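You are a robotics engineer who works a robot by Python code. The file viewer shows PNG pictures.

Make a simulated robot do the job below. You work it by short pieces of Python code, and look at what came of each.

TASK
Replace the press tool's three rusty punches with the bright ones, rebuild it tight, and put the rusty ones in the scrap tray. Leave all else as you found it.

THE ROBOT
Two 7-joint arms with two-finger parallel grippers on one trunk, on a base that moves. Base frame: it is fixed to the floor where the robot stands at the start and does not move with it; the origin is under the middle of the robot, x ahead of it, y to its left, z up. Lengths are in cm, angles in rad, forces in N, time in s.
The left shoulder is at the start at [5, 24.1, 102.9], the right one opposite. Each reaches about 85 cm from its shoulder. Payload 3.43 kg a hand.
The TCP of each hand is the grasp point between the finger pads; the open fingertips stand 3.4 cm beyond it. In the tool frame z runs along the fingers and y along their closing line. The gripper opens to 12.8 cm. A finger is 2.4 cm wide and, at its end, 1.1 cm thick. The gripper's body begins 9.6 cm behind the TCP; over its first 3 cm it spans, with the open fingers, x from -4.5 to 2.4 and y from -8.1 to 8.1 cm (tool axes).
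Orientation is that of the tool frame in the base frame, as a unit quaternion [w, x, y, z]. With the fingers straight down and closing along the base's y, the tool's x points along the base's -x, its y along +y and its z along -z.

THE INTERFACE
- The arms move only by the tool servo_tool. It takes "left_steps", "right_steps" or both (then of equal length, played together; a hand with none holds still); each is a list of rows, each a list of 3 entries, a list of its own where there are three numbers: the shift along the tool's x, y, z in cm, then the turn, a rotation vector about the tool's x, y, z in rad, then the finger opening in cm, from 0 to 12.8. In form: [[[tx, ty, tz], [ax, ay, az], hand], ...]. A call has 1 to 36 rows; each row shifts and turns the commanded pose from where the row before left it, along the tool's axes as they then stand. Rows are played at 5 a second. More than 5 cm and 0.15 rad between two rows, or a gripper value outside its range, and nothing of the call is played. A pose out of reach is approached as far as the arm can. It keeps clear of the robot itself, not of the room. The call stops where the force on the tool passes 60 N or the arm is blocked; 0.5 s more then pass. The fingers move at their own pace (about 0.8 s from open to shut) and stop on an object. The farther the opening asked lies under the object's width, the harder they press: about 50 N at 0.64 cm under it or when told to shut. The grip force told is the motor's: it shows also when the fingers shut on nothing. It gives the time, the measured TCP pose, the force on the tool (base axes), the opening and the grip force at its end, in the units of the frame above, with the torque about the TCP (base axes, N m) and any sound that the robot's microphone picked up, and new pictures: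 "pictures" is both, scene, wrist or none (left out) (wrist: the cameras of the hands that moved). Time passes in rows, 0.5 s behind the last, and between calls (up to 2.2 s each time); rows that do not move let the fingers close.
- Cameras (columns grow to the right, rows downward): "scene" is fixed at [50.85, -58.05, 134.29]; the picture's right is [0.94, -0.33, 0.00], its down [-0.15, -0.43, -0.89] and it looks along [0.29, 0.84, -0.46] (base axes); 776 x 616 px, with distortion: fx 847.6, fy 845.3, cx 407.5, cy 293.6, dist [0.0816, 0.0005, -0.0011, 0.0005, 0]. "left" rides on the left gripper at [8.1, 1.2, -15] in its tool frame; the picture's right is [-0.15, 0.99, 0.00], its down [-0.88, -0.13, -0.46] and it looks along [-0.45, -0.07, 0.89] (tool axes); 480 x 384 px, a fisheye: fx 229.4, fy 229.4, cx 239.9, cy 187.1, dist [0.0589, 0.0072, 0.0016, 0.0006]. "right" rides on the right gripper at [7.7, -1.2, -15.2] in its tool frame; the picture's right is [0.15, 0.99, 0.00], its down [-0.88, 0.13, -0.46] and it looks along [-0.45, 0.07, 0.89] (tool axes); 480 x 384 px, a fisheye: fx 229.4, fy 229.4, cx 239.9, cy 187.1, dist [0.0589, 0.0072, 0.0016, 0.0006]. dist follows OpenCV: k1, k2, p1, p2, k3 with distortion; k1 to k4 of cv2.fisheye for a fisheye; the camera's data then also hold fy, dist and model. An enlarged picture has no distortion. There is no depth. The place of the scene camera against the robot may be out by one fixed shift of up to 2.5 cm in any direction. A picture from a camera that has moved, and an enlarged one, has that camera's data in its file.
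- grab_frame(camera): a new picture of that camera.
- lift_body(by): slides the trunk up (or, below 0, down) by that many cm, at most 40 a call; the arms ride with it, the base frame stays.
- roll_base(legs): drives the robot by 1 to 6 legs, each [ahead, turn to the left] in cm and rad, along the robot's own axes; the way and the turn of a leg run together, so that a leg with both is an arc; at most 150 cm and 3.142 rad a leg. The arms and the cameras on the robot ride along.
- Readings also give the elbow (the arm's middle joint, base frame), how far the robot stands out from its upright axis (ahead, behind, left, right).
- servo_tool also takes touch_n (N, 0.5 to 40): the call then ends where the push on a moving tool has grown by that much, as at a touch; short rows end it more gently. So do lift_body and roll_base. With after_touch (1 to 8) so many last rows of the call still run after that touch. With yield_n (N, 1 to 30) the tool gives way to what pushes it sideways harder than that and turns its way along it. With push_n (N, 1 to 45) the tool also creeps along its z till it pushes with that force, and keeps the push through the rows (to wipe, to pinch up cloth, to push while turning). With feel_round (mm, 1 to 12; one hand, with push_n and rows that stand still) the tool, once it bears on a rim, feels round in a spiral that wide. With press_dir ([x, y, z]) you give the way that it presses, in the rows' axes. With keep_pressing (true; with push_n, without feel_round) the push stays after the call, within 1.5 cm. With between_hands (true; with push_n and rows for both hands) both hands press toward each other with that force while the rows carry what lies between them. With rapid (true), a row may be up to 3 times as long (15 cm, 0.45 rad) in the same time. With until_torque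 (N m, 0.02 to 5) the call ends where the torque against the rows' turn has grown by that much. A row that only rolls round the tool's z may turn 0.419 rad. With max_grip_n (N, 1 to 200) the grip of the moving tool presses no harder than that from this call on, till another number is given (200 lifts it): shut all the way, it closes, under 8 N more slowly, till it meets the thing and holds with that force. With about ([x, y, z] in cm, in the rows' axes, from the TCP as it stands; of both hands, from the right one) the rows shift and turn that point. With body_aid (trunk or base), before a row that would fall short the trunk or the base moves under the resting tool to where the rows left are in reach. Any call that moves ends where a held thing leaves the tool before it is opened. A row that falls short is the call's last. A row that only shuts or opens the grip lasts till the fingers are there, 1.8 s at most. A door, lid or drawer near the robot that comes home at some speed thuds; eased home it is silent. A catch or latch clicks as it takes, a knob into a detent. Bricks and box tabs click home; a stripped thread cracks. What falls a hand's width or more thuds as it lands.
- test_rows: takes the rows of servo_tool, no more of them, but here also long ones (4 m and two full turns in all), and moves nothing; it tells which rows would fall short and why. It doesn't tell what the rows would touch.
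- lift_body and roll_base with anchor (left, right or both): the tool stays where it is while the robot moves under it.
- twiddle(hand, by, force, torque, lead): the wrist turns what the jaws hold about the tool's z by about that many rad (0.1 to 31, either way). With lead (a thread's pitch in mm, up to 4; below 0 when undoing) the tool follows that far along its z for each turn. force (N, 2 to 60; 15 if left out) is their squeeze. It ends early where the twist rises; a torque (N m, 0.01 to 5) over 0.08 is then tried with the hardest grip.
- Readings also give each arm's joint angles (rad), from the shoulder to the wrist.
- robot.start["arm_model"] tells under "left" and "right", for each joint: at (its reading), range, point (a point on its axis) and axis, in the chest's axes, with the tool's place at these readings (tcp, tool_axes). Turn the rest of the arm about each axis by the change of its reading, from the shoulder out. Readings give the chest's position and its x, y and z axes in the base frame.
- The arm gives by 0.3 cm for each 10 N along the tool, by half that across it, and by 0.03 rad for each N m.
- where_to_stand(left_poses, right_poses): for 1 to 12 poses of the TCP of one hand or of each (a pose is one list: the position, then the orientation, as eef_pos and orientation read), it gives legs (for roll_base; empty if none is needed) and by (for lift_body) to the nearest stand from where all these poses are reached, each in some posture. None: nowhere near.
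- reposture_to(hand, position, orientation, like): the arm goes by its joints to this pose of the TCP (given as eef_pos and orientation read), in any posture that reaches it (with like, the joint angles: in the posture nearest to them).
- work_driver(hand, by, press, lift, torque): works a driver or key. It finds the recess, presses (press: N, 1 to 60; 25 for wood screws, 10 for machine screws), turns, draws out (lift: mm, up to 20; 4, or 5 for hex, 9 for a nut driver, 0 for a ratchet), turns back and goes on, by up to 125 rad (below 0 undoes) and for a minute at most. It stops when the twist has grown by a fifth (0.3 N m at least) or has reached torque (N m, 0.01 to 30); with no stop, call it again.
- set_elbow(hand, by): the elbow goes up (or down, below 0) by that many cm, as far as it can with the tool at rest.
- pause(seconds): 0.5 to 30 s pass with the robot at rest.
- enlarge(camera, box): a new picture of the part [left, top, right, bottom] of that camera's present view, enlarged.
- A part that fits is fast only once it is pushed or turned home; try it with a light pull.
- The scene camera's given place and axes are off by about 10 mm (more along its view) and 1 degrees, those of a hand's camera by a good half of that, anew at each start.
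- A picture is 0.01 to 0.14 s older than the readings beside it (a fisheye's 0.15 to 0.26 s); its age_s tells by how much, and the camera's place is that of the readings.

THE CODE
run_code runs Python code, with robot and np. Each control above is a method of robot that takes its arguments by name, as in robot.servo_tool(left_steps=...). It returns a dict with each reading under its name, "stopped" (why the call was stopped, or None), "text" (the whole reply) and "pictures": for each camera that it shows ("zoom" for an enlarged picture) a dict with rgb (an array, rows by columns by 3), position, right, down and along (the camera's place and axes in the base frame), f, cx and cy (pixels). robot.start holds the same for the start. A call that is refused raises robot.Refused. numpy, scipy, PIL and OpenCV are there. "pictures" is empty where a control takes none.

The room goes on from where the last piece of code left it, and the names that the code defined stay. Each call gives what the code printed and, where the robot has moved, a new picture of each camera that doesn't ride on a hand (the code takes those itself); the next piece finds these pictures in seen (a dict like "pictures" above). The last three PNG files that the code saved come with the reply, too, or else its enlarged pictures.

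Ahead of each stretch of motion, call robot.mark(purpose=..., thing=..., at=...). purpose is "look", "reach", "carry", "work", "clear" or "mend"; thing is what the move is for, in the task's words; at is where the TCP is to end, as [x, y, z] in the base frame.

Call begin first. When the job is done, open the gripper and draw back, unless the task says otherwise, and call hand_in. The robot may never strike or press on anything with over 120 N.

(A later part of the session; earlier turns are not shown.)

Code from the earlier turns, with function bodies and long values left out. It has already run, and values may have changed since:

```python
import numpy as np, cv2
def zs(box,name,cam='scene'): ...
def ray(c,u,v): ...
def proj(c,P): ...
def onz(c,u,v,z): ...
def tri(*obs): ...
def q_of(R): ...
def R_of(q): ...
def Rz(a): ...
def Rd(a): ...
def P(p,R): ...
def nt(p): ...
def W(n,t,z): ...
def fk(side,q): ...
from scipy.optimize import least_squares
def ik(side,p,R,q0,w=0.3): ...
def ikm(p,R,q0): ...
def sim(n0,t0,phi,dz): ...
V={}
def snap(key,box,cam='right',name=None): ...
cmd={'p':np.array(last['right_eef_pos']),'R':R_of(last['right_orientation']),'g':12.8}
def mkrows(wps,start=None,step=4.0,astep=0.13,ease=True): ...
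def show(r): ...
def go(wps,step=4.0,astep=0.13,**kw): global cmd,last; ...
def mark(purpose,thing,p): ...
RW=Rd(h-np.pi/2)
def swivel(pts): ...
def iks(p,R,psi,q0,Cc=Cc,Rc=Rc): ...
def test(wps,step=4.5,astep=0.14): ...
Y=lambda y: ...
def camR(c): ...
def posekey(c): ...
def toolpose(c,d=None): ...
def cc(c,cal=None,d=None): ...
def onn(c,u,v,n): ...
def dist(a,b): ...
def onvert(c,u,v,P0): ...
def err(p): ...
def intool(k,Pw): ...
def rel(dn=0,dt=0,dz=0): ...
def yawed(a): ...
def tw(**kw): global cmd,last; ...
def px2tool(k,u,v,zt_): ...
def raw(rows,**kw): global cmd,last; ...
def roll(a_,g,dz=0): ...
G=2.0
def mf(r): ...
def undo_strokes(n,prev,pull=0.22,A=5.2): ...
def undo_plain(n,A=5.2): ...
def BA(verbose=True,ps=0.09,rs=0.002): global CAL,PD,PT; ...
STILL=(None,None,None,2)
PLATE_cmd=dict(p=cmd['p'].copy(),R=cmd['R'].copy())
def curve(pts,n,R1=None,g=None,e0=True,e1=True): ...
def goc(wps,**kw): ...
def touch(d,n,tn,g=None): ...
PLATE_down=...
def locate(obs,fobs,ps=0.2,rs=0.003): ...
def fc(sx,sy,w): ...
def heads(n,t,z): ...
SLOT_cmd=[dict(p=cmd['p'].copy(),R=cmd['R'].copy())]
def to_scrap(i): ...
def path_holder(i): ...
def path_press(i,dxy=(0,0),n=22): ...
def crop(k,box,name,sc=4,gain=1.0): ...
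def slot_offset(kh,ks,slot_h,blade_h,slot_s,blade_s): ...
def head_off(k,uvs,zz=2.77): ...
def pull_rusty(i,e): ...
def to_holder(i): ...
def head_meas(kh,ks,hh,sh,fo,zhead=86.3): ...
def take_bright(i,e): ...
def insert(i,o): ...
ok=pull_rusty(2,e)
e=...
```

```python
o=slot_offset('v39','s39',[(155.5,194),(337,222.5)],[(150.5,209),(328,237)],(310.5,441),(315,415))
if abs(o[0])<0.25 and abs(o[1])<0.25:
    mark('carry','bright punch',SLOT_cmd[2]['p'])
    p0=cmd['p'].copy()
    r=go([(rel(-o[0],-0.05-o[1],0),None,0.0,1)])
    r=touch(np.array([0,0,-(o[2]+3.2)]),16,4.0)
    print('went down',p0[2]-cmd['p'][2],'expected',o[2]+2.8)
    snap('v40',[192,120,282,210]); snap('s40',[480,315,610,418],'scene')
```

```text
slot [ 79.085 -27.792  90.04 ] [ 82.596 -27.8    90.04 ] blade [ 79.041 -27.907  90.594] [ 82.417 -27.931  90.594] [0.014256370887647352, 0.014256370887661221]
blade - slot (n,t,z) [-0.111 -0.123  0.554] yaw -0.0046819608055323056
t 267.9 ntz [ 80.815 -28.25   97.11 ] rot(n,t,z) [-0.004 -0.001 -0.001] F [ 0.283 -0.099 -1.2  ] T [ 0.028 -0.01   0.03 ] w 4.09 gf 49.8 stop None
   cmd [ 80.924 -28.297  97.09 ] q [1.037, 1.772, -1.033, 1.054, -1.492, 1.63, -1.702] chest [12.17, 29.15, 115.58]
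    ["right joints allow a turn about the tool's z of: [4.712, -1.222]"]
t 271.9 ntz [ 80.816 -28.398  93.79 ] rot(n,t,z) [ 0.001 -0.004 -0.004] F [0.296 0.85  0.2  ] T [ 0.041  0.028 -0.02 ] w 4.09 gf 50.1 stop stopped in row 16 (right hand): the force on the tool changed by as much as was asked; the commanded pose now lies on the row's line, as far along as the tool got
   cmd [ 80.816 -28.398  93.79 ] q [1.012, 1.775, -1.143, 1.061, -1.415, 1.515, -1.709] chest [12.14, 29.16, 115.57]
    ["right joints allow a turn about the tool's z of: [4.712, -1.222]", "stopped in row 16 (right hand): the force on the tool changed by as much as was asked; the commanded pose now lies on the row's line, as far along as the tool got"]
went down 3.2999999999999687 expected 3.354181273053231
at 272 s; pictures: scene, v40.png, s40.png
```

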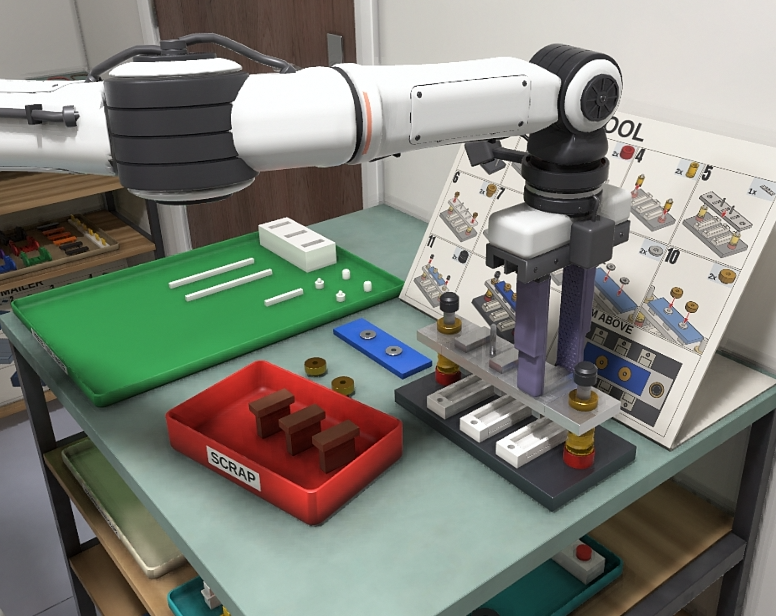

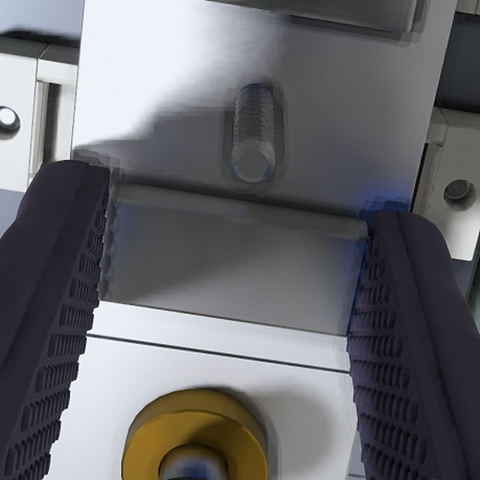

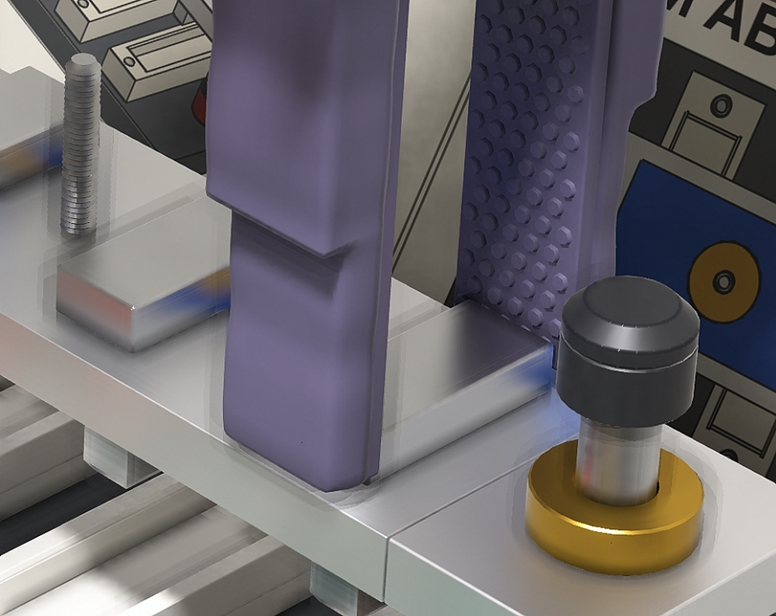

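```python
mark('clear','bright punch',cmd['p'])
r=go([(None,None,5.6,1)])
tg=PLATE_down['p']+W(-0.03,0,0.3)
mark('reach','blue plate',tg)
r=goc(curve([rel(0,0.5,2.5),W(80.9,-22,98.2),W(80.9,-11,98.2),W(80.9,-4,94),tg+[0,0,3],tg],17,g=5.6,R1=PLATE_down['R'])+[STILL])
snap('v41',[170,95,305,240]); snap('s41',[320,300,450,403],'scene'); snap('s41b',[445,305,595,424],'scene')
```

```text
t 272.4 ntz [ 80.949 -28.381  93.77 ] rot(n,t,z) [ 0.001 -0.004 -0.004] F [-0.374  0.448  0.1  ] T [ 0.003 -0.022  0.   ] w 5.58 gf 0.1 stop None
   cmd [ 80.924 -28.297  93.79 ] q [1.011, 1.772, -1.14, 1.052, -1.417, 1.517, -1.712] chest [12.15, 29.15, 115.58]
    ['right_mean force: [-0.72, 0.04, 0.34]', "right joints allow a turn about the tool's z of: [4.712, -1.222]"]
t 276.3 ntz [80.899 -2.337 85.99 ] rot(n,t,z) [ 0.001 -0.004 -0.004] F [ 0.123 -0.255  0.   ] T [-0.016  0.016 -0.02 ] w 5.58 gf 0.0 stop None
   cmd [80.87 -2.2  86.02] q [0.834, 1.545, -1.004, 1.667, -1.606, 1.4, -0.894] chest [12.15, 29.16, 115.58]
    ['right_mean force: [0.27, 0.05, 0.1]', "right joints allow a turn about the tool's z of: [3.84, -2.094]"]
at 276 s; pictures: scene, v41.png, s41.png, s41b.png
```

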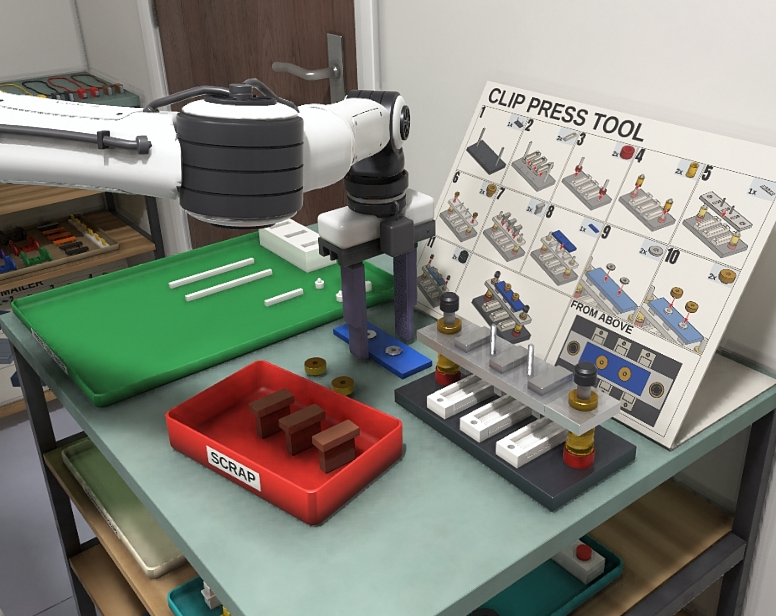

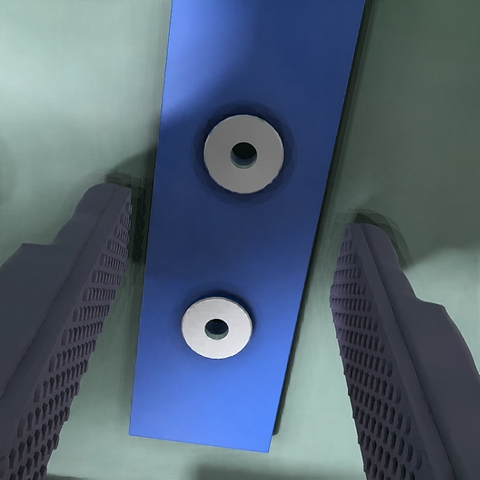

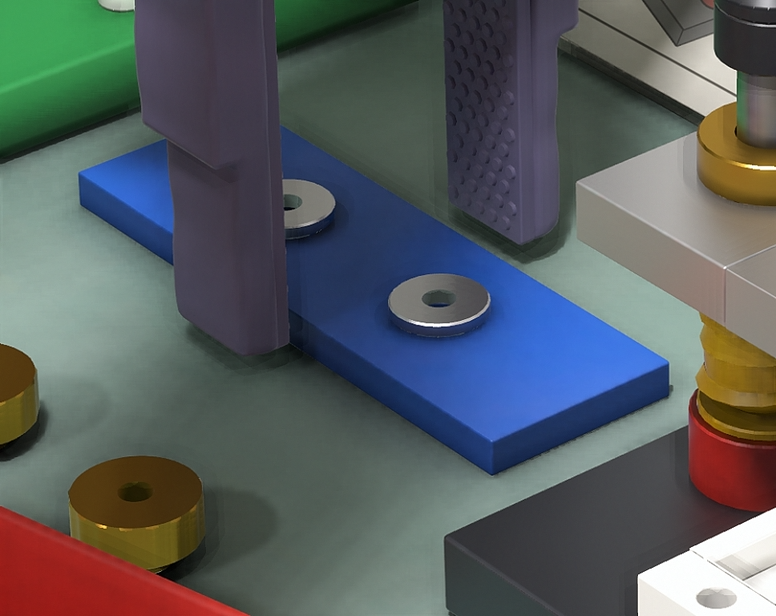

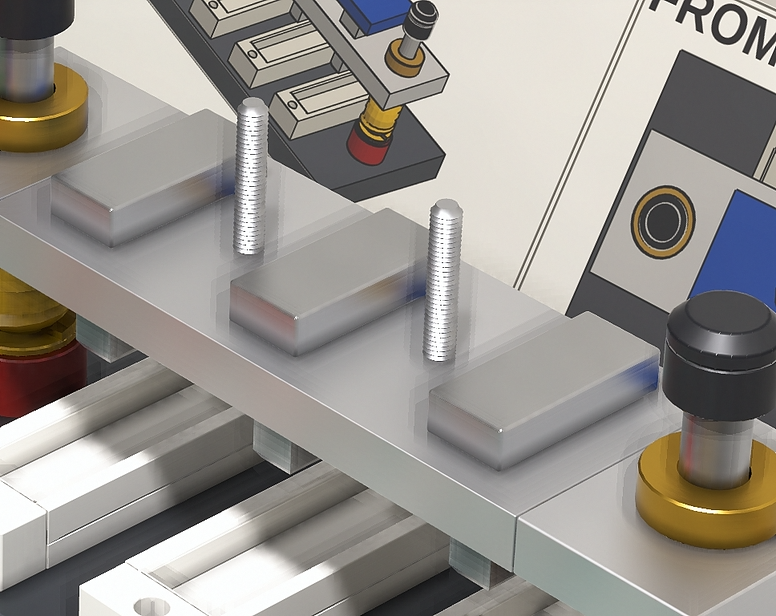

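```python
ref=[((248,162.5),2.55),((220.5,338),2.55),((132,445),2.8),((273,463),2.8)]
now=[(243.5,154.5),(216.5,328.5),(129,435),(269,453)]
Pt=np.array([px2tool('v21',*uv,z) for uv,z in ref]); print(Pt)
def toolproj(k,Pt):
    tp,tR=toolpose(V[k]); return proj(cc(V[k]),tp+np.atleast_2d(Pt)@tR.T)
s=least_squares(lambda x:(toolproj('v41',Pt@Rz(x[3]).T+x[:3])-now).ravel(),np.zeros(4)); print(s.x,s.fun.round(1))
cs=cc(V['s41']); Wr=onz(cs,439.5,298,83.1); Wc=onz(cs,493,441,82.85)
tp,tR,d=locate([('v41',Wr,216.5,328.5),('v41',Wc,129,435)],[('s41',fc(-1,1,5.6),521,246),('s41',fc(1,1,5.6),449,203),('s41',fc(-1,-1,5.6),289,345)])
print(tR.T@(Wr-tp),tR.T@(Wc-tp))
```

```text
[[ 2.592 -0.037  2.55 ]
 [-2.406 -0.005  2.55 ]
 [-6.695 -2.128  2.8  ]
 [-6.672  2.231  2.8  ]]
[ 0.089 -0.135  0.343  0.001] [-0.  -0.1  0.1  0.   0.3  0.  -0.3  0.1]
tool [80.927 -2.481 86.024] rot [-0.    -0.001 -0.   ] res [ 2.1 -0.5 -0.5  2.1  1.3  0.2  0.5 -0.9  0.1 -0.4]
[-2.308 -0.089  2.924] [-6.708 -2.292  3.172]
at 276 s; pictures: none, as the robot has not moved
```

```python
p=rel(-0.135,0.089,-0.33)
mark('reach','blue plate',p)
r=go([(p,None,4.9,2),(None,None,0.0,1),STILL])
zoff=p[2]-85.68; print('z offset',zoff)
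tg=PLATE_cmd['p']+W(-0.07,0,2.9+zoff)
mark('carry','blue plate',PLATE_cmd['p'])
s_=nt(cmd['p'])
r=goc(curve([W(s_[0],s_[1],91),W(s_[0],-3,96.5),W(80.85,-7,99.3),W(80.85,-18,99.6),W(80.88,-22.7,99.0),tg],25)+[STILL])
snap('v42a',[200,110,280,190]); snap('v42b',[192,160,272,240]); snap('s42',[450,275,580,378],'scene')
```

```text
t 278.2 ntz [80.811 -2.073 85.64 ] rot(n,t,z) [ 0.001 -0.004 -0.004] F [-0.279  0.415 -0.1  ] T [-0.199  0.037  0.03 ] w 4.35 gf 50.0 stop None
   cmd [80.735 -2.111 85.69 ] q [0.829, 1.541, -1.007, 1.672, -1.611, 1.391, -0.885] chest [12.15, 29.16, 115.58]
    ['right_mean force: [-0.21, 0.26, -0.15]', "right joints allow a turn about the tool's z of: [3.84, -2.094]"]
z offset 0.009999999999990905
t 283.7 ntz [ 80.883 -23.583  97.3  ] rot(n,t,z) [ 0.001 -0.004 -0.004] F [-0.033 -0.094 -3.9  ] T [-0.019  0.007 -0.02 ] w 4.35 gf 50.3 stop None
   cmd [ 80.88 -23.33  97.36] q [1.007, 1.798, -1.011, 1.237, -1.459, 1.616, -1.536] chest [12.19, 29.14, 115.53]
    ['right_mean force: [0.13, 0.01, -3.95]', "right joints allow a turn about the tool's z of: [4.538, -1.396]"]
at 284 s; pictures: scene, v42a.png, v42b.png, s42.png
```

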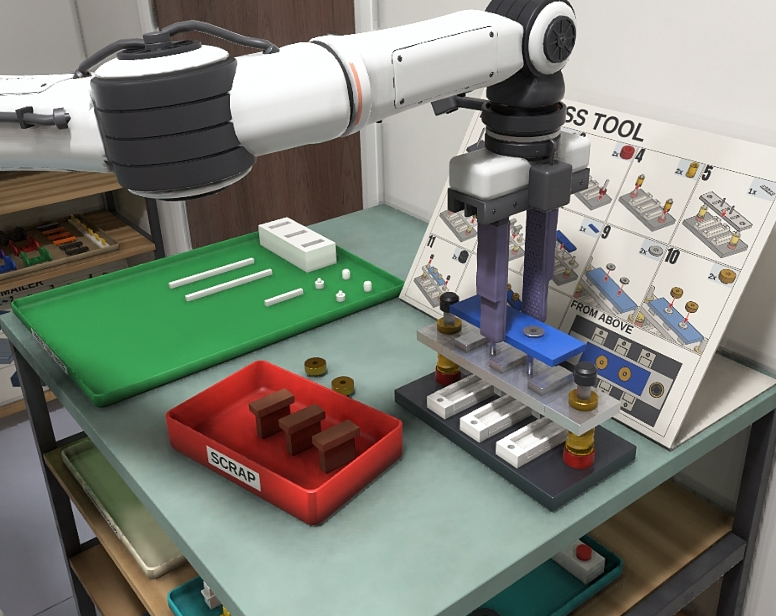

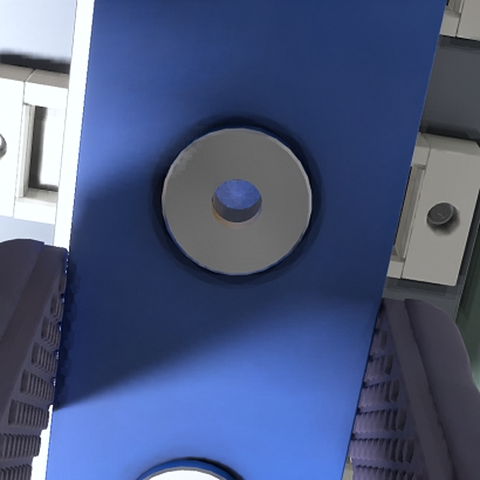

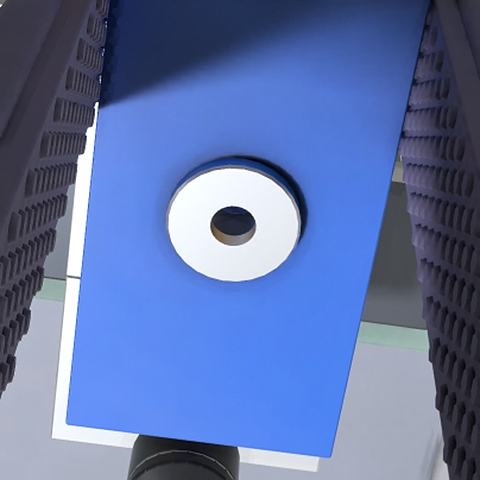

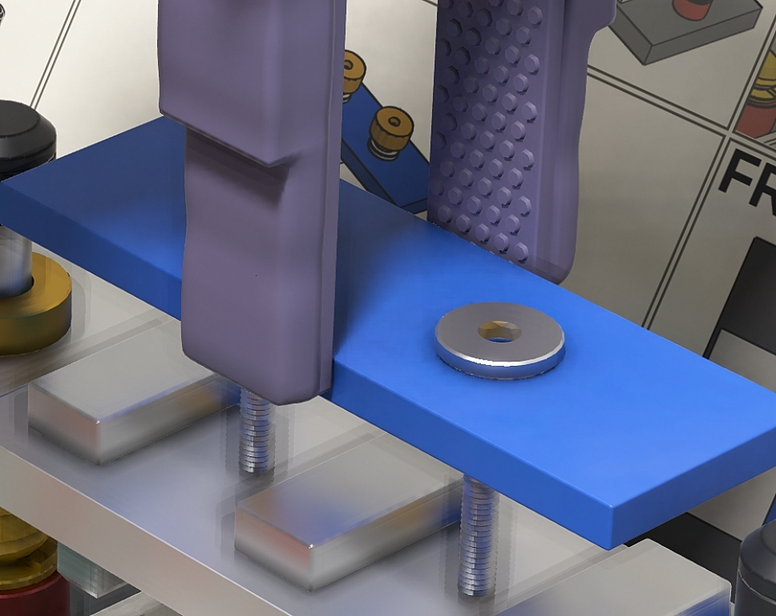

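```python
# the upper plate's present shift, from the scene camera
def plate_state(ka,kb,ks,die,c1,c2,wl,wr,wrs,cor_h,cor_s):
    tp,tR,d=locate([(ka,PT['die1b'],*die),(kb,PT['upR1'],*c1),(kb,PT['upR2'],*c2)],[],ps=0.15)
    ca_,cb_,cs=cc(V[ka],d=d),cc(V[kb],d=d),cc(V[ks])
    WR,res=tri((cb_,*wr),(cs,*wrs)); WL=onz(ca_,*wl,WR[2]); CO,res2=tri((cb_,*cor_h),(cs,*cor_s))
    print('washers',nt(WL),nt(WR),res,'corner',nt(CO),res2); return WL,WR
A_=plate_state('v19a','v19b','s19',(449,218),(58,440),(324,473),(237.5,196.5),(234.5,220.5),(490.5,340.5),(68,420),(603,517))
B_=plate_state('v42a','v42b','s42',(441,214),(52,438),(317,471),(237,201),(233,225),(499.5,331.5),(66,424),(611,508))
print('studs',nt(PT['studL']),nt(PT['studR']),'nuts',nt(PT['nutL']),nt(PT['nutR']))
cs=cc(V['s41b']); print(nt(onz(cs,252,103,93.27)),nt(onz(cs,446.5,204.5,93.27)))
cs=cc(V['s15']); print(nt(onz(cs,260,236.5,93.24)),nt(onz(cs,483.5,355,93.24)))
print('upR1 now',nt(onz(cc(snap('s42c',[500,355,640,515],'scene')),423,272,PT['upR1'][2])),nt(PT['upR1']))
```

```text
tool [ 79.827 -17.841 103.406] rot [-0.004  0.008  0.046] res [  3.6 -30.   29.2  12.8 -33.3  16.4]
washers [ 79.932 -17.284  93.851] [ 80.877 -24.89   93.851] [0.7473361494702079, 0.7473361494701882] corner [ 77.964 -30.218  94.343] [0.4788045193404731, 0.4788045193404824]
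tool [ 80.042 -17.918 103.436] rot [-0.001  0.008  0.044] res [  3.9 -29.7  28.4  12.7 -32.7  16.1]
washers [ 80.149 -17.391  93.997] [ 81.036 -24.96   93.997] [0.7171995390387105, 0.7171995390387144] corner [ 78.114 -30.262  94.472] [0.4503781563775987, 0.45037815637759293]
studs [ 80.776 -20.873  93.282] [ 80.798 -25.831  93.238] nuts [ 80.828 -20.838  93.402] [ 80.807 -25.828  93.415]
[ 80.738 -20.91   93.27 ] [ 80.77  -25.881  93.27 ]
[ 80.818 -20.816  93.24 ] [ 80.807 -25.818  93.24 ]
upR1 now [ 77.99  -34.311  90.04 ] [ 78.014 -34.297  90.04 ]
at 284 s; pictures: s42c.png
```

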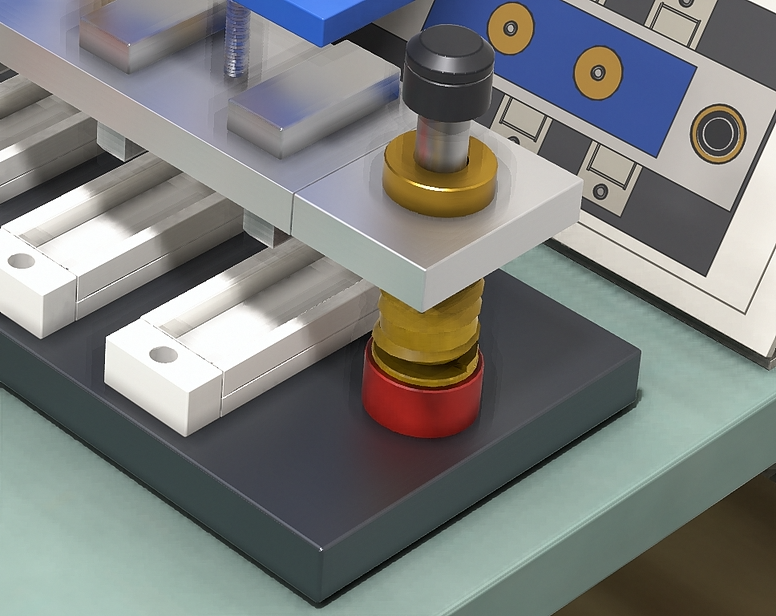

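```python
D2=PT['die1b']+(PT['die2']-PT['die1'])
def plate_state(ka,kb,ks,die,c1,c2,wl,wr,wrs,cor_h,cor_s,sh):
    tp,tR,d=locate([(ka,D2,*die),(kb,PT['upR1']+sh,*c1),(kb,PT['upR2']+sh,*c2)],[],ps=0.15)
    ca_,cb_,cs=cc(V[ka],d=d),cc(V[kb],d=d),cc(V[ks])
    WR,res=tri((cb_,*wr),(cs,*wrs)); WL=onz(ca_,*wl,WR[2]); CO,res2=tri((cb_,*cor_h),(cs,*cor_s))
    print('washers',nt(WL),nt(WR),res,'corner',nt(CO),res2); return WL,WR
A_=plate_state('v19a','v19b','s19',(449,218),(58,440),(324,473),(237.5,196.5),(234.5,220.5),(490.5,340.5),(68,420),(603,517),W(0,0,0.04))
B_=plate_state('v42a','v42b','s42',(441,214),(52,438),(317,471),(237,201),(233,225),(499.5,331.5),(66,424),(611,508),W(0.02,-0.02,0.04))
# studs in the tool frame while the plate was on them
for k,uvw,uvs in [('v18a',(237.5,196.5),(233,221.5)),('v18b',(234.5,220.5),(227.5,261))]:
    print(px2tool(k,*uvw,2.55),px2tool(k,*uvs,2.55-1.3))
```

```text
tool [ 80.706 -23.447  97.37 ] rot [-0.    -0.006 -0.006] res [ 0.3 -0.4  0.6 -0.4 -1.   0.8]
washers [ 80.695 -20.94   94.687] [ 80.691 -25.977  94.687] [0.005218515566807212, 0.00521851556682837] corner [ 78.52  -30.305  94.374] [0.0013226598648111842, 0.0013226598648057343]
tool [ 80.882 -23.498  97.396] rot [ 0.001 -0.006 -0.007] res [ 0.6 -0.1 -0.1 -0.5 -0.5  0.5]
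washers [ 80.871 -21.02   94.822] [ 80.838 -26.033  94.822] [0.01681238622772867, 0.01681238622768322] corner [ 78.66  -30.342  94.497] [0.013173213772586755, 0.013173213772599425]
[ 2.544 -0.048  2.55 ] [ 2.588 -0.101  1.25 ]
[-2.459 -0.019  2.55 ] [-2.37  -0.074  1.25 ]
at 284 s; pictures: none, as the robot has not moved
```

```python
def side(k,uv,Pref):
    c=cc(V[k]);o,d=ray(c,*uv);dh=d[:2]/np.linalg.norm(d[:2]);rt=np.array([dh[1],-dh[0]])
    return float(-(Pref[:2]-o[:2])@rt),nt(np.r_[rt,0])
SRr=W(80.79,-25.85,0)
print('washer now',side('s42',(499.5,331.5),SRr),'stud now',side('s42',(477,588),SRr),side('s42',(479.5,500),SRr),side('s41b',(446.5,204.5),SRr))
print('washer ref',side('s19',(490.5,340.5),SRr),'stud ref',side('s19',(475.5,588),SRr))
print('on stud: washer',side('s18',(485.5,363),SRr),'stud',side('s18',(484,296),SRr))
crop('s42',[420,280,600,610],'a.png',sc=3)
```

```text
washer now (0.1532238804420221, array([ 0.665, -0.747,  0.   ])) stud now (0.05287878727089369, array([ 0.666, -0.746,  0.   ])) (0.006681943531615802, array([ 0.666, -0.746,  0.   ])) (0.010436512022172738, array([ 0.666, -0.746,  0.   ]))
washer ref (0.024118957706077512, array([ 0.666, -0.746,  0.   ])) stud ref (0.029315479883105535, array([ 0.666, -0.746,  0.   ]))
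on stud: washer (0.08328225973964531, array([ 0.666, -0.746,  0.   ])) stud (-0.004303952726770769, array([ 0.667, -0.745,  0.   ]))
at 284 s; pictures: a.png
```

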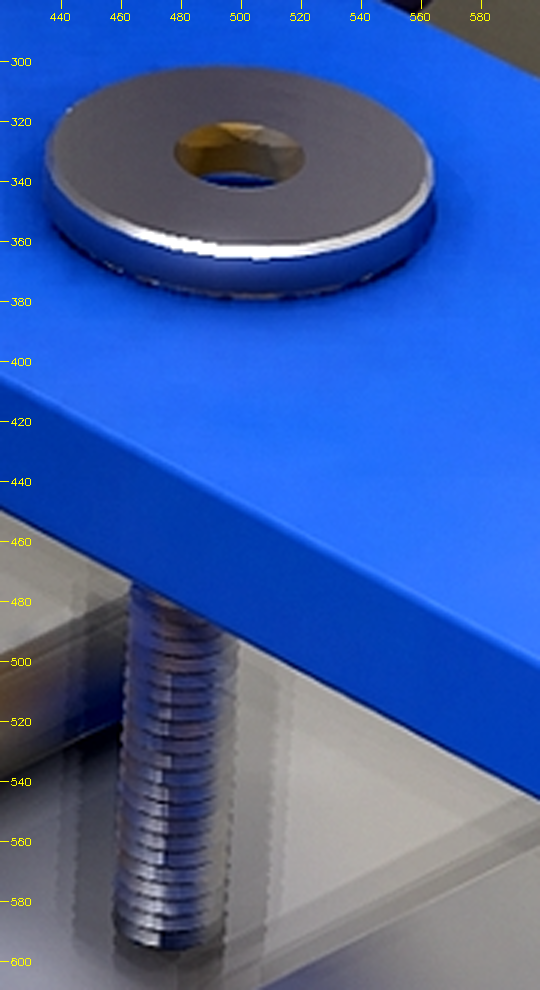

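```python
r=go([(rel(-0.07,0.14,-0.1),yawed(0.004),0.0,2)])
r=touch(np.array([0,0,-1.15]),7,3.0)
r=robot.pause(seconds=0.5); last=r; show(r)
snap('v43a',[200,110,280,190]); snap('v43b',[192,160,272,240]); snap('s43',[450,285,580,388],'scene')
```

```text
t 284.6 ntz [ 80.799 -23.246  97.23 ] rot(n,t,z) [ 0.001 -0.004 -0.004] F [-0.567  0.197 -3.9  ] T [ 0.    0.   -0.02] w 4.35 gf 49.9 stop None
   cmd [ 80.81 -23.19  97.26] q [1.007, 1.803, -1.018, 1.248, -1.454, 1.609, -1.531] chest [12.18, 29.14, 115.53]
    ["right joints allow a turn about the tool's z of: [4.538, -1.396]"]
t 286.2 ntz [ 80.776 -23.281  96.11 ] rot(n,t,z) [ 0.001 -0.002 -0.004] F [-0.111  1.203 -5.2  ] T [ 0.032 -0.     0.02 ] w 4.35 gf 49.7 stop None
   cmd [ 80.81 -23.19  96.11] q [0.998, 1.806, -1.049, 1.255, -1.436, 1.573, -1.531] chest [12.19, 29.15, 115.53]
    ["right joints allow a turn about the tool's z of: [4.538, -1.396]"]
t 286.7 ntz [ 80.776 -23.281  96.12 ] rot(n,t,z) [ 0.001 -0.004 -0.004] F [ 0.419  0.595 -4.4  ] T [ 0.028 -0.01  -0.01 ] w 4.35 gf 49.9 stop None
   cmd [ 80.81 -23.19  96.11] q [0.998, 1.806, -1.049, 1.255, -1.438, 1.573, -1.531] chest [12.19, 29.15, 115.53]
    ['right_mean force: [-0.07, 0.71, -3.87]']
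at 287 s; pictures: scene, v43a.png, v43b.png, s43.png
```

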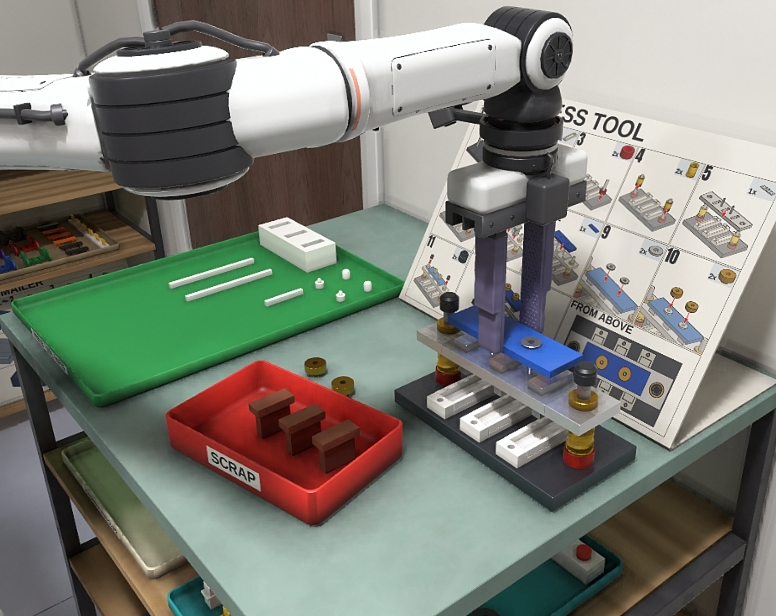

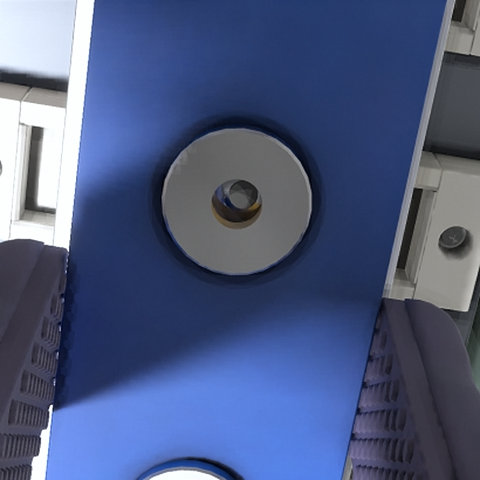

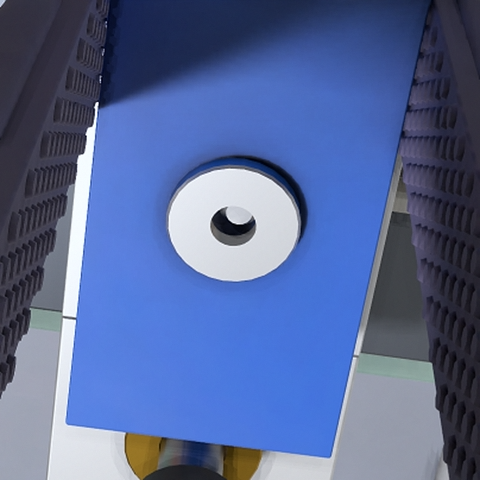

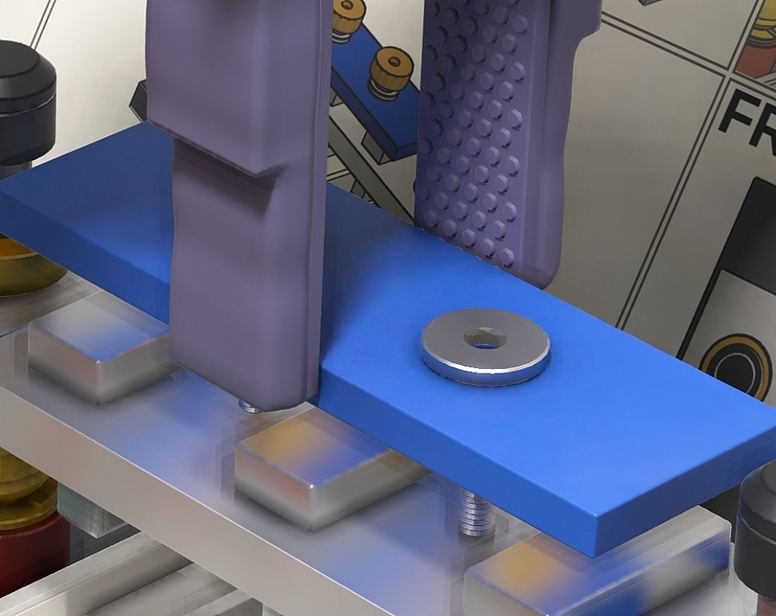

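```python
o=[]
for k,uvw,uvs in [('v43a',(237,201),(239,194)),('v43b',(233,225),(238,212))]:
    o.append(px2tool(k,*uvs,2.85)-px2tool(k,*uvw,2.55)); print(o[-1])
o=np.mean(o,0)
r=go([(rel(0.6*o[1],0.5*o[0],0),None,0.0,1)])
z0=cmd['p'][2]
r=touch(np.array([0,0,-2.1]),14,6.0)
print('down',z0-cmd['p'][2])
snap('v44a',[200,110,280,190]); snap('v44b',[192,160,272,240]); snap('s44',[450,295,580,398],'scene')
```

```text
[0.014 0.022 0.3  ]
[0.061 0.054 0.3  ]
t 287.0 ntz [ 80.786 -23.284  96.12 ] rot(n,t,z) [ 0.001 -0.004 -0.004] F [-0.382 -0.185 -2.6  ] T [-0.028  0.01   0.02 ] w 4.35 gf 49.8 stop None
   cmd [ 80.833 -23.171  96.11 ] q [0.998, 1.806, -1.049, 1.255, -1.438, 1.571, -1.531] chest [12.18, 29.15, 115.53]
    ["right joints allow a turn about the tool's z of: [4.538, -1.396]"]
t 290.4 ntz [ 80.913 -23.435  94.57 ] rot(n,t,z) [ 0.001 -0.004 -0.004] F [ 0.16   0.156 -2.3  ] T [-0.01  -0.028 -0.01 ] w 4.35 gf 49.4 stop stopped in row 14 (right hand): the force on the tool changed by as much as was asked; the commanded pose now lies on the row's line, as far along as the tool got
   cmd [ 80.913 -23.435  94.57 ] q [0.984, 1.803, -1.089, 1.257, -1.419, 1.52, -1.532] chest [12.16, 29.15, 115.53]
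    ["right joints allow a turn about the tool's z of: [4.538, -1.396]", "stopped in row 14 (right hand): the force on the tool changed by as much as was asked; the commanded pose now lies on the row's line, as far along as the tool got"]
down 1.5399999999999636
at 290 s; pictures: scene, v44a.png, v44b.png, s44.png
```

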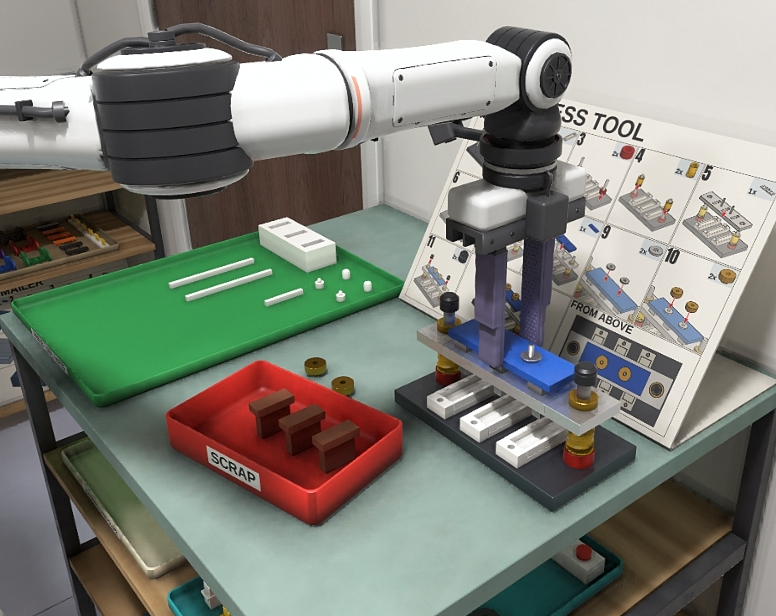

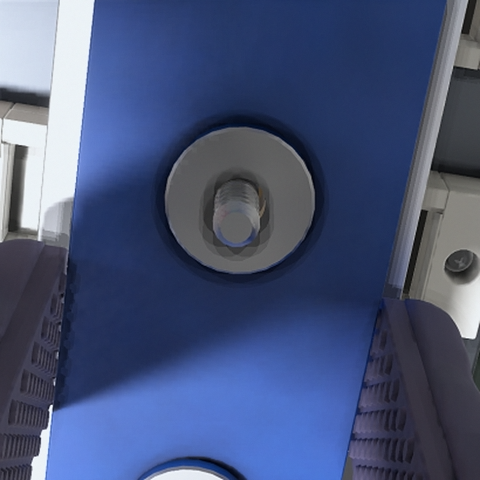

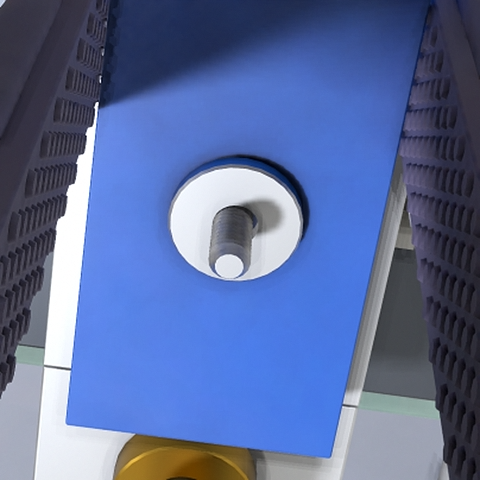

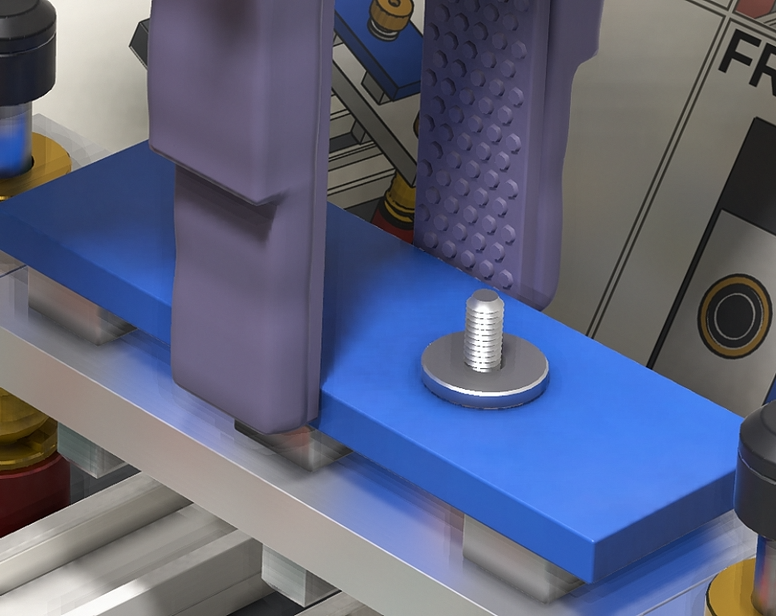

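```python
mark('clear','blue plate',cmd['p'])
r=go([(None,None,5.6,1)])
tg=W(71.98,-6.93,85.85)
mark('reach','left knurled nut',tg)
r=goc(curve([rel(0,0.1,2.0),W(79.5,-21,98.4),W(74,-13,97.5),W(72.3,-8,93.5),tg+[0,0,3.5],tg],16,g=3.8,R1=RW)[:0]+[(w[0],w[1],g_) for w,g_ in zip(curve([rel(0,0.1,2.0),W(79.5,-21,98.4),W(74,-13,97.5),W(72.3,-8,93.5),tg+[0,0,3.5],tg],16,R1=RW),[5.6]*5+list(np.linspace(5.2,3.7,5))+[3.7]*6)]+[STILL])
snap('v45',[195,135,275,215]); snap('s45',[290,330,420,433],'scene'); snap('s45b',[450,285,580,388],'scene')
```

```text
t 291.1 ntz [ 80.91  -23.444  94.57 ] rot(n,t,z) [ 0.001 -0.004 -0.004] F [ 0.744  1.224 -0.1  ] T [0.    0.032 0.   ] w 5.69 gf 0.1 stop None
   cmd [ 80.833 -23.171  94.57 ] q [0.984, 1.803, -1.089, 1.255, -1.419, 1.52, -1.532] chest [12.15, 29.16, 115.54]
    ['right_mean force: [0.03, -0.09, -0.66]', "right joints allow a turn about the tool's z of: [4.538, -1.396]"]
t 294.8 ntz [72.125 -6.917 85.71 ] rot(n,t,z) [-0.002 -0.001 -0.004] F [ 0.657 -0.546  0.4  ] T [0.007 0.019 0.   ] w 3.7 gf 0.1 stop None
   cmd [71.98 -6.93 85.85] q [0.883, 1.88, -1.248, 1.984, -1.527, 1.183, -0.881] chest [12.06, 29.12, 115.17]
    ['right_mean force: [0.03, 0.3, -0.13]', "right joints allow a turn about the tool's z of: [3.84, -2.094]"]
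at 295 s; pictures: scene, v45.png, s45.png, s45b.png
```

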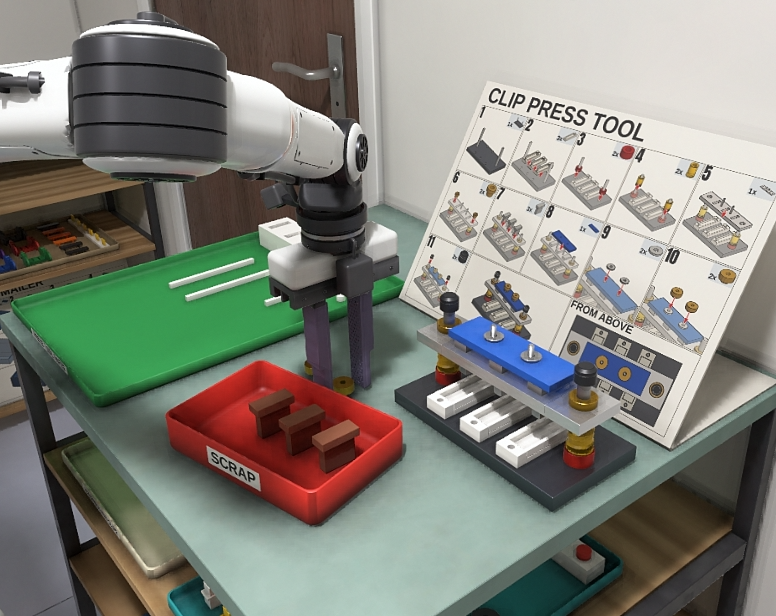

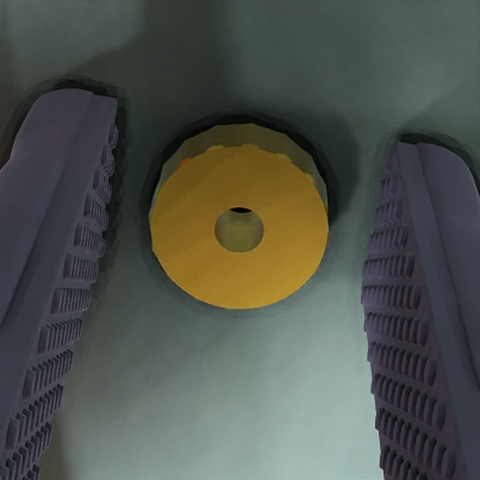

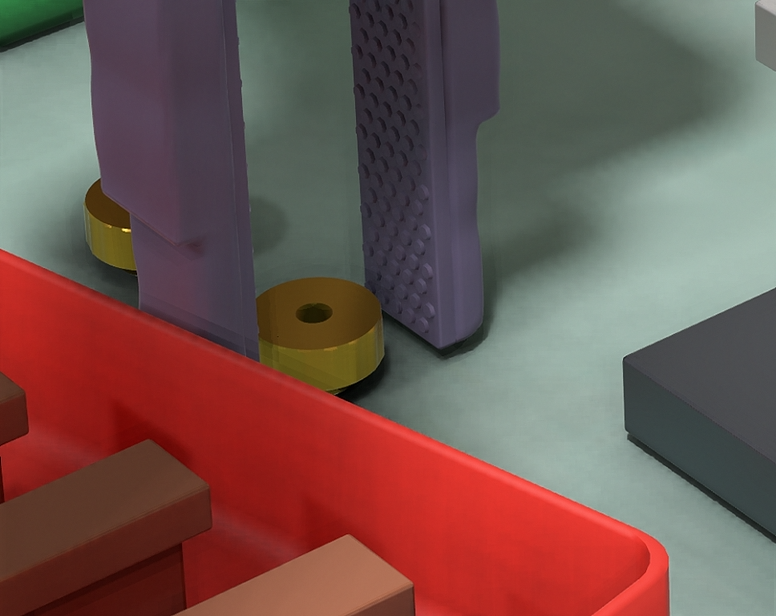

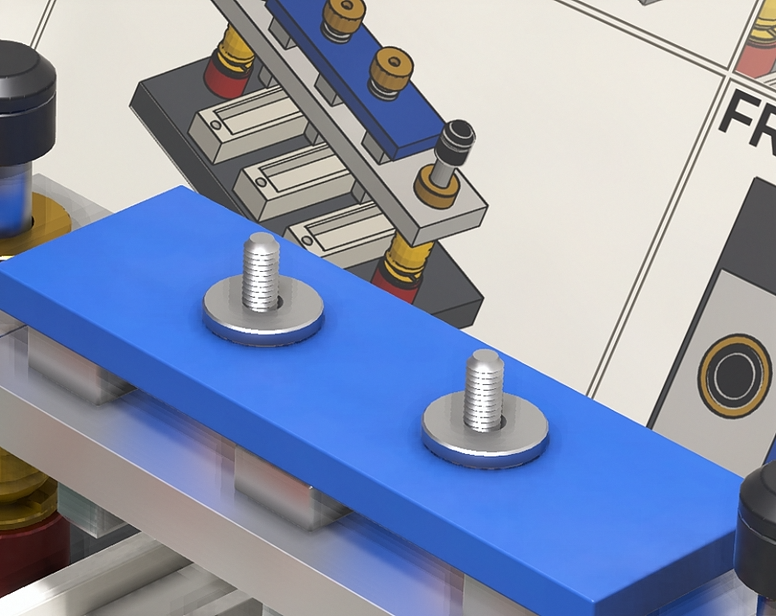

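```python
e=px2tool('v45',239.5,229,2.22); print(e)
r=go([(rel(e[1],e[0],0.03),None,3.1,1),(None,None,G,1),STILL])
tg=W(80.82,-20.8,98.9)
mark('carry','left knurled nut',W(80.8,-20.85,96))
s_=nt(cmd['p'])
r=goc(curve([W(s_[0],s_[1],89),W(72.6,-9,95),W(76,-16,98.9),tg+W(-0.8,0.6,0.2),tg],16)+[STILL])
snap('v46',[195,120,275,200]); snap('s46',[435,265,565,368],'scene'); snap('v46b',[185,170,275,260])
```

```text
[ 0.012 -0.037  2.22 ]
t 296.6 ntz [72.115 -6.945 85.69 ] rot(n,t,z) [-0.002 -0.001 -0.007] F [-0.094  0.033  0.   ] T [-0.    -0.032  0.   ] w 2.31 gf 24.6 stop None
   cmd [71.943 -6.918 85.88 ] q [0.883, 1.88, -1.248, 1.986, -1.527, 1.183, -0.88] chest [12.07, 29.12, 115.17]
    ['right_mean force: [-0.21, 0.37, -0.18]', "right joints allow a turn about the tool's z of: [3.84, -2.094]"]
t 300.3 ntz [ 80.644 -20.831  98.81 ] rot(n,t,z) [-0.002 -0.001 -0.004] F [ 0.505 -0.07  -0.4  ] T [-0.01  -0.028  0.03 ] w 2.31 gf 25.0 stop None
   cmd [ 80.82 -20.8   98.9 ] q [0.913, 1.812, -0.906, 1.319, -1.438, 1.627, -1.449] chest [12.14, 29.09, 115.91]
    ['right_mean force: [0.71, 0.14, -0.74]', "right joints allow a turn about the tool's z of: [4.363, -1.571]"]
at 300 s; pictures: scene, v46.png, s46.png, v46b.png
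```

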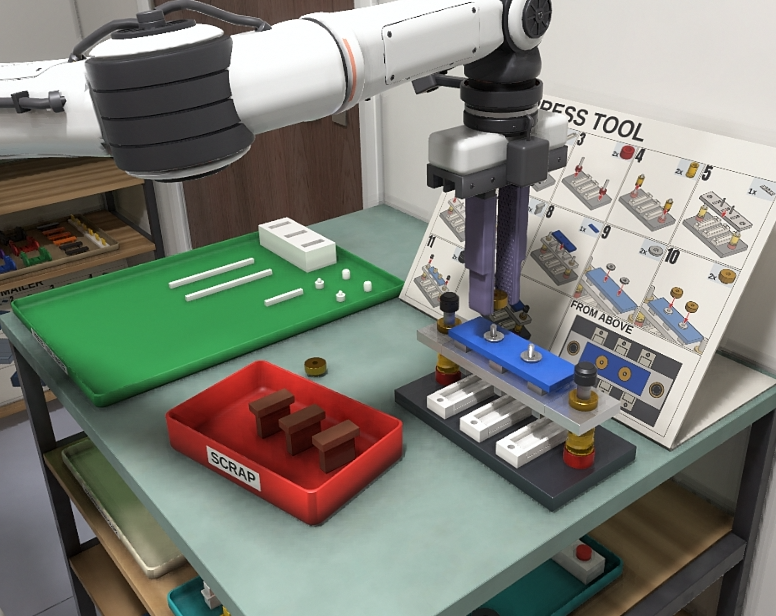

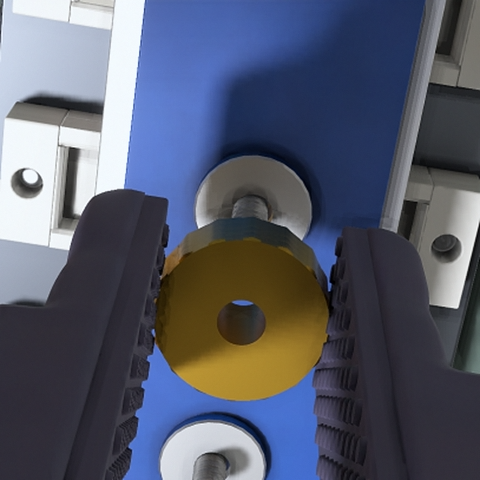

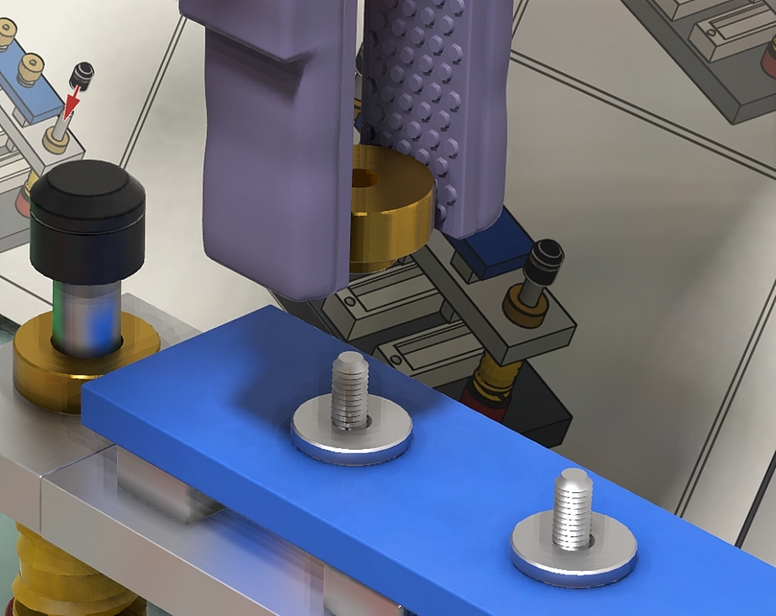

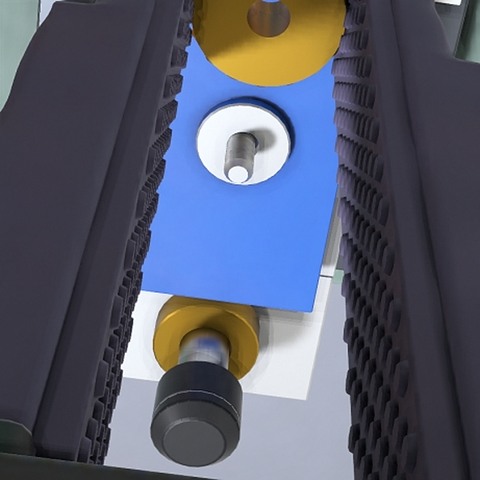

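```python
cs=cc(V['s46']); STL=onz(cs,349.5,357,93.25); STR=onz(cs,573,474,93.25); print(nt(STL),nt(STR))
tp,tR,d=locate([('v46',PT['die2'],26.5,182),('v46',D2,445.5,248.5),('v46b',STR,237.5,174)],[('s46',fc(-1,1,2.31),462,238),('s46',fc(-1,-1,2.31),349,288)],ps=0.15)
ch=cc(V['v46'],d=d); NT,res=tri((ch,241.5,323),(cs,359,178.5)); print('nut top',nt(NT),res,tR.T@(NT-tp))
print('stud L by hand cam',nt(onz(ch,250.5,208,91.98)),'nut - stud',nt(NT-STL))
print(side('s46',(359,178.5),STL))
```

```text
[ 80.783 -20.864  93.25 ] [ 80.806 -25.833  93.25 ]
tool [ 80.803 -20.823  98.827] rot [-0.005 -0.003 -0.004] res [ 1.1  0.6 -0.8 -0.6 -0.4 -0.2  0.   0.8 -0.3 -0.3]
nut top [ 80.805 -20.899  96.526] [0.0024824870520905136, 0.0024824870520989114] [-0.065 -0.003  2.301]
stud L by hand cam [ 80.83  -20.792  91.98 ] nut - stud [ 0.022 -0.035  3.276]
(0.042836445690323556, array([ 0.703, -0.711,  0.   ]))
at 300 s; pictures: none, as the robot has not moved
```

```python
z0=cmd['p'][2]
r=go([(rel(0,0.05,-1.3),None,G,2)])
r=touch(np.array([0,0,-1.9]),12,3.5)
print('down',z0-cmd['p'][2])
snap('v47',[195,135,275,215]); snap('s47',[435,275,565,378],'scene')
```

```text
t 301.2 ntz [ 80.639 -20.787  97.61 ] rot(n,t,z) [-0.003  0.    -0.007] F [ 1.224 -0.744  0.   ] T [0.003 0.009 0.   ] w 2.31 gf 24.9 stop None
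   cmd [ 80.82 -20.75  97.6 ] q [0.906, 1.819, -0.946, 1.333, -1.421, 1.581, -1.445] chest [12.13, 29.09, 115.91]
    ["right joints allow a turn about the tool's z of: [4.363, -1.571]"]
t 304.0 ntz [ 80.699 -20.734  96.1  ] rot(n,t,z) [-0.005 -0.003 -0.007] F [ 1.244 -1.598  0.   ] T [-0.039 -0.082  0.01 ] w 2.31 gf 24.5 stop stopped in row 12 (right hand): the force on the tool changed by as much as was asked; the commanded pose now lies on the row's line, as far along as the tool got
   cmd [ 80.699 -20.734  96.1  ] q [0.895, 1.819, -0.988, 1.344, -1.408, 1.529, -1.443] chest [12.15, 29.07, 115.91]
    ["right joints allow a turn about the tool's z of: [4.363, -1.571]", "stopped in row 12 (right hand): the force on the tool changed by as much as was asked; the commanded pose now lies on the row's line, as far along as the tool got"]
down 2.8000000000000114
at 304 s; pictures: scene, v47.png, s47.png
```

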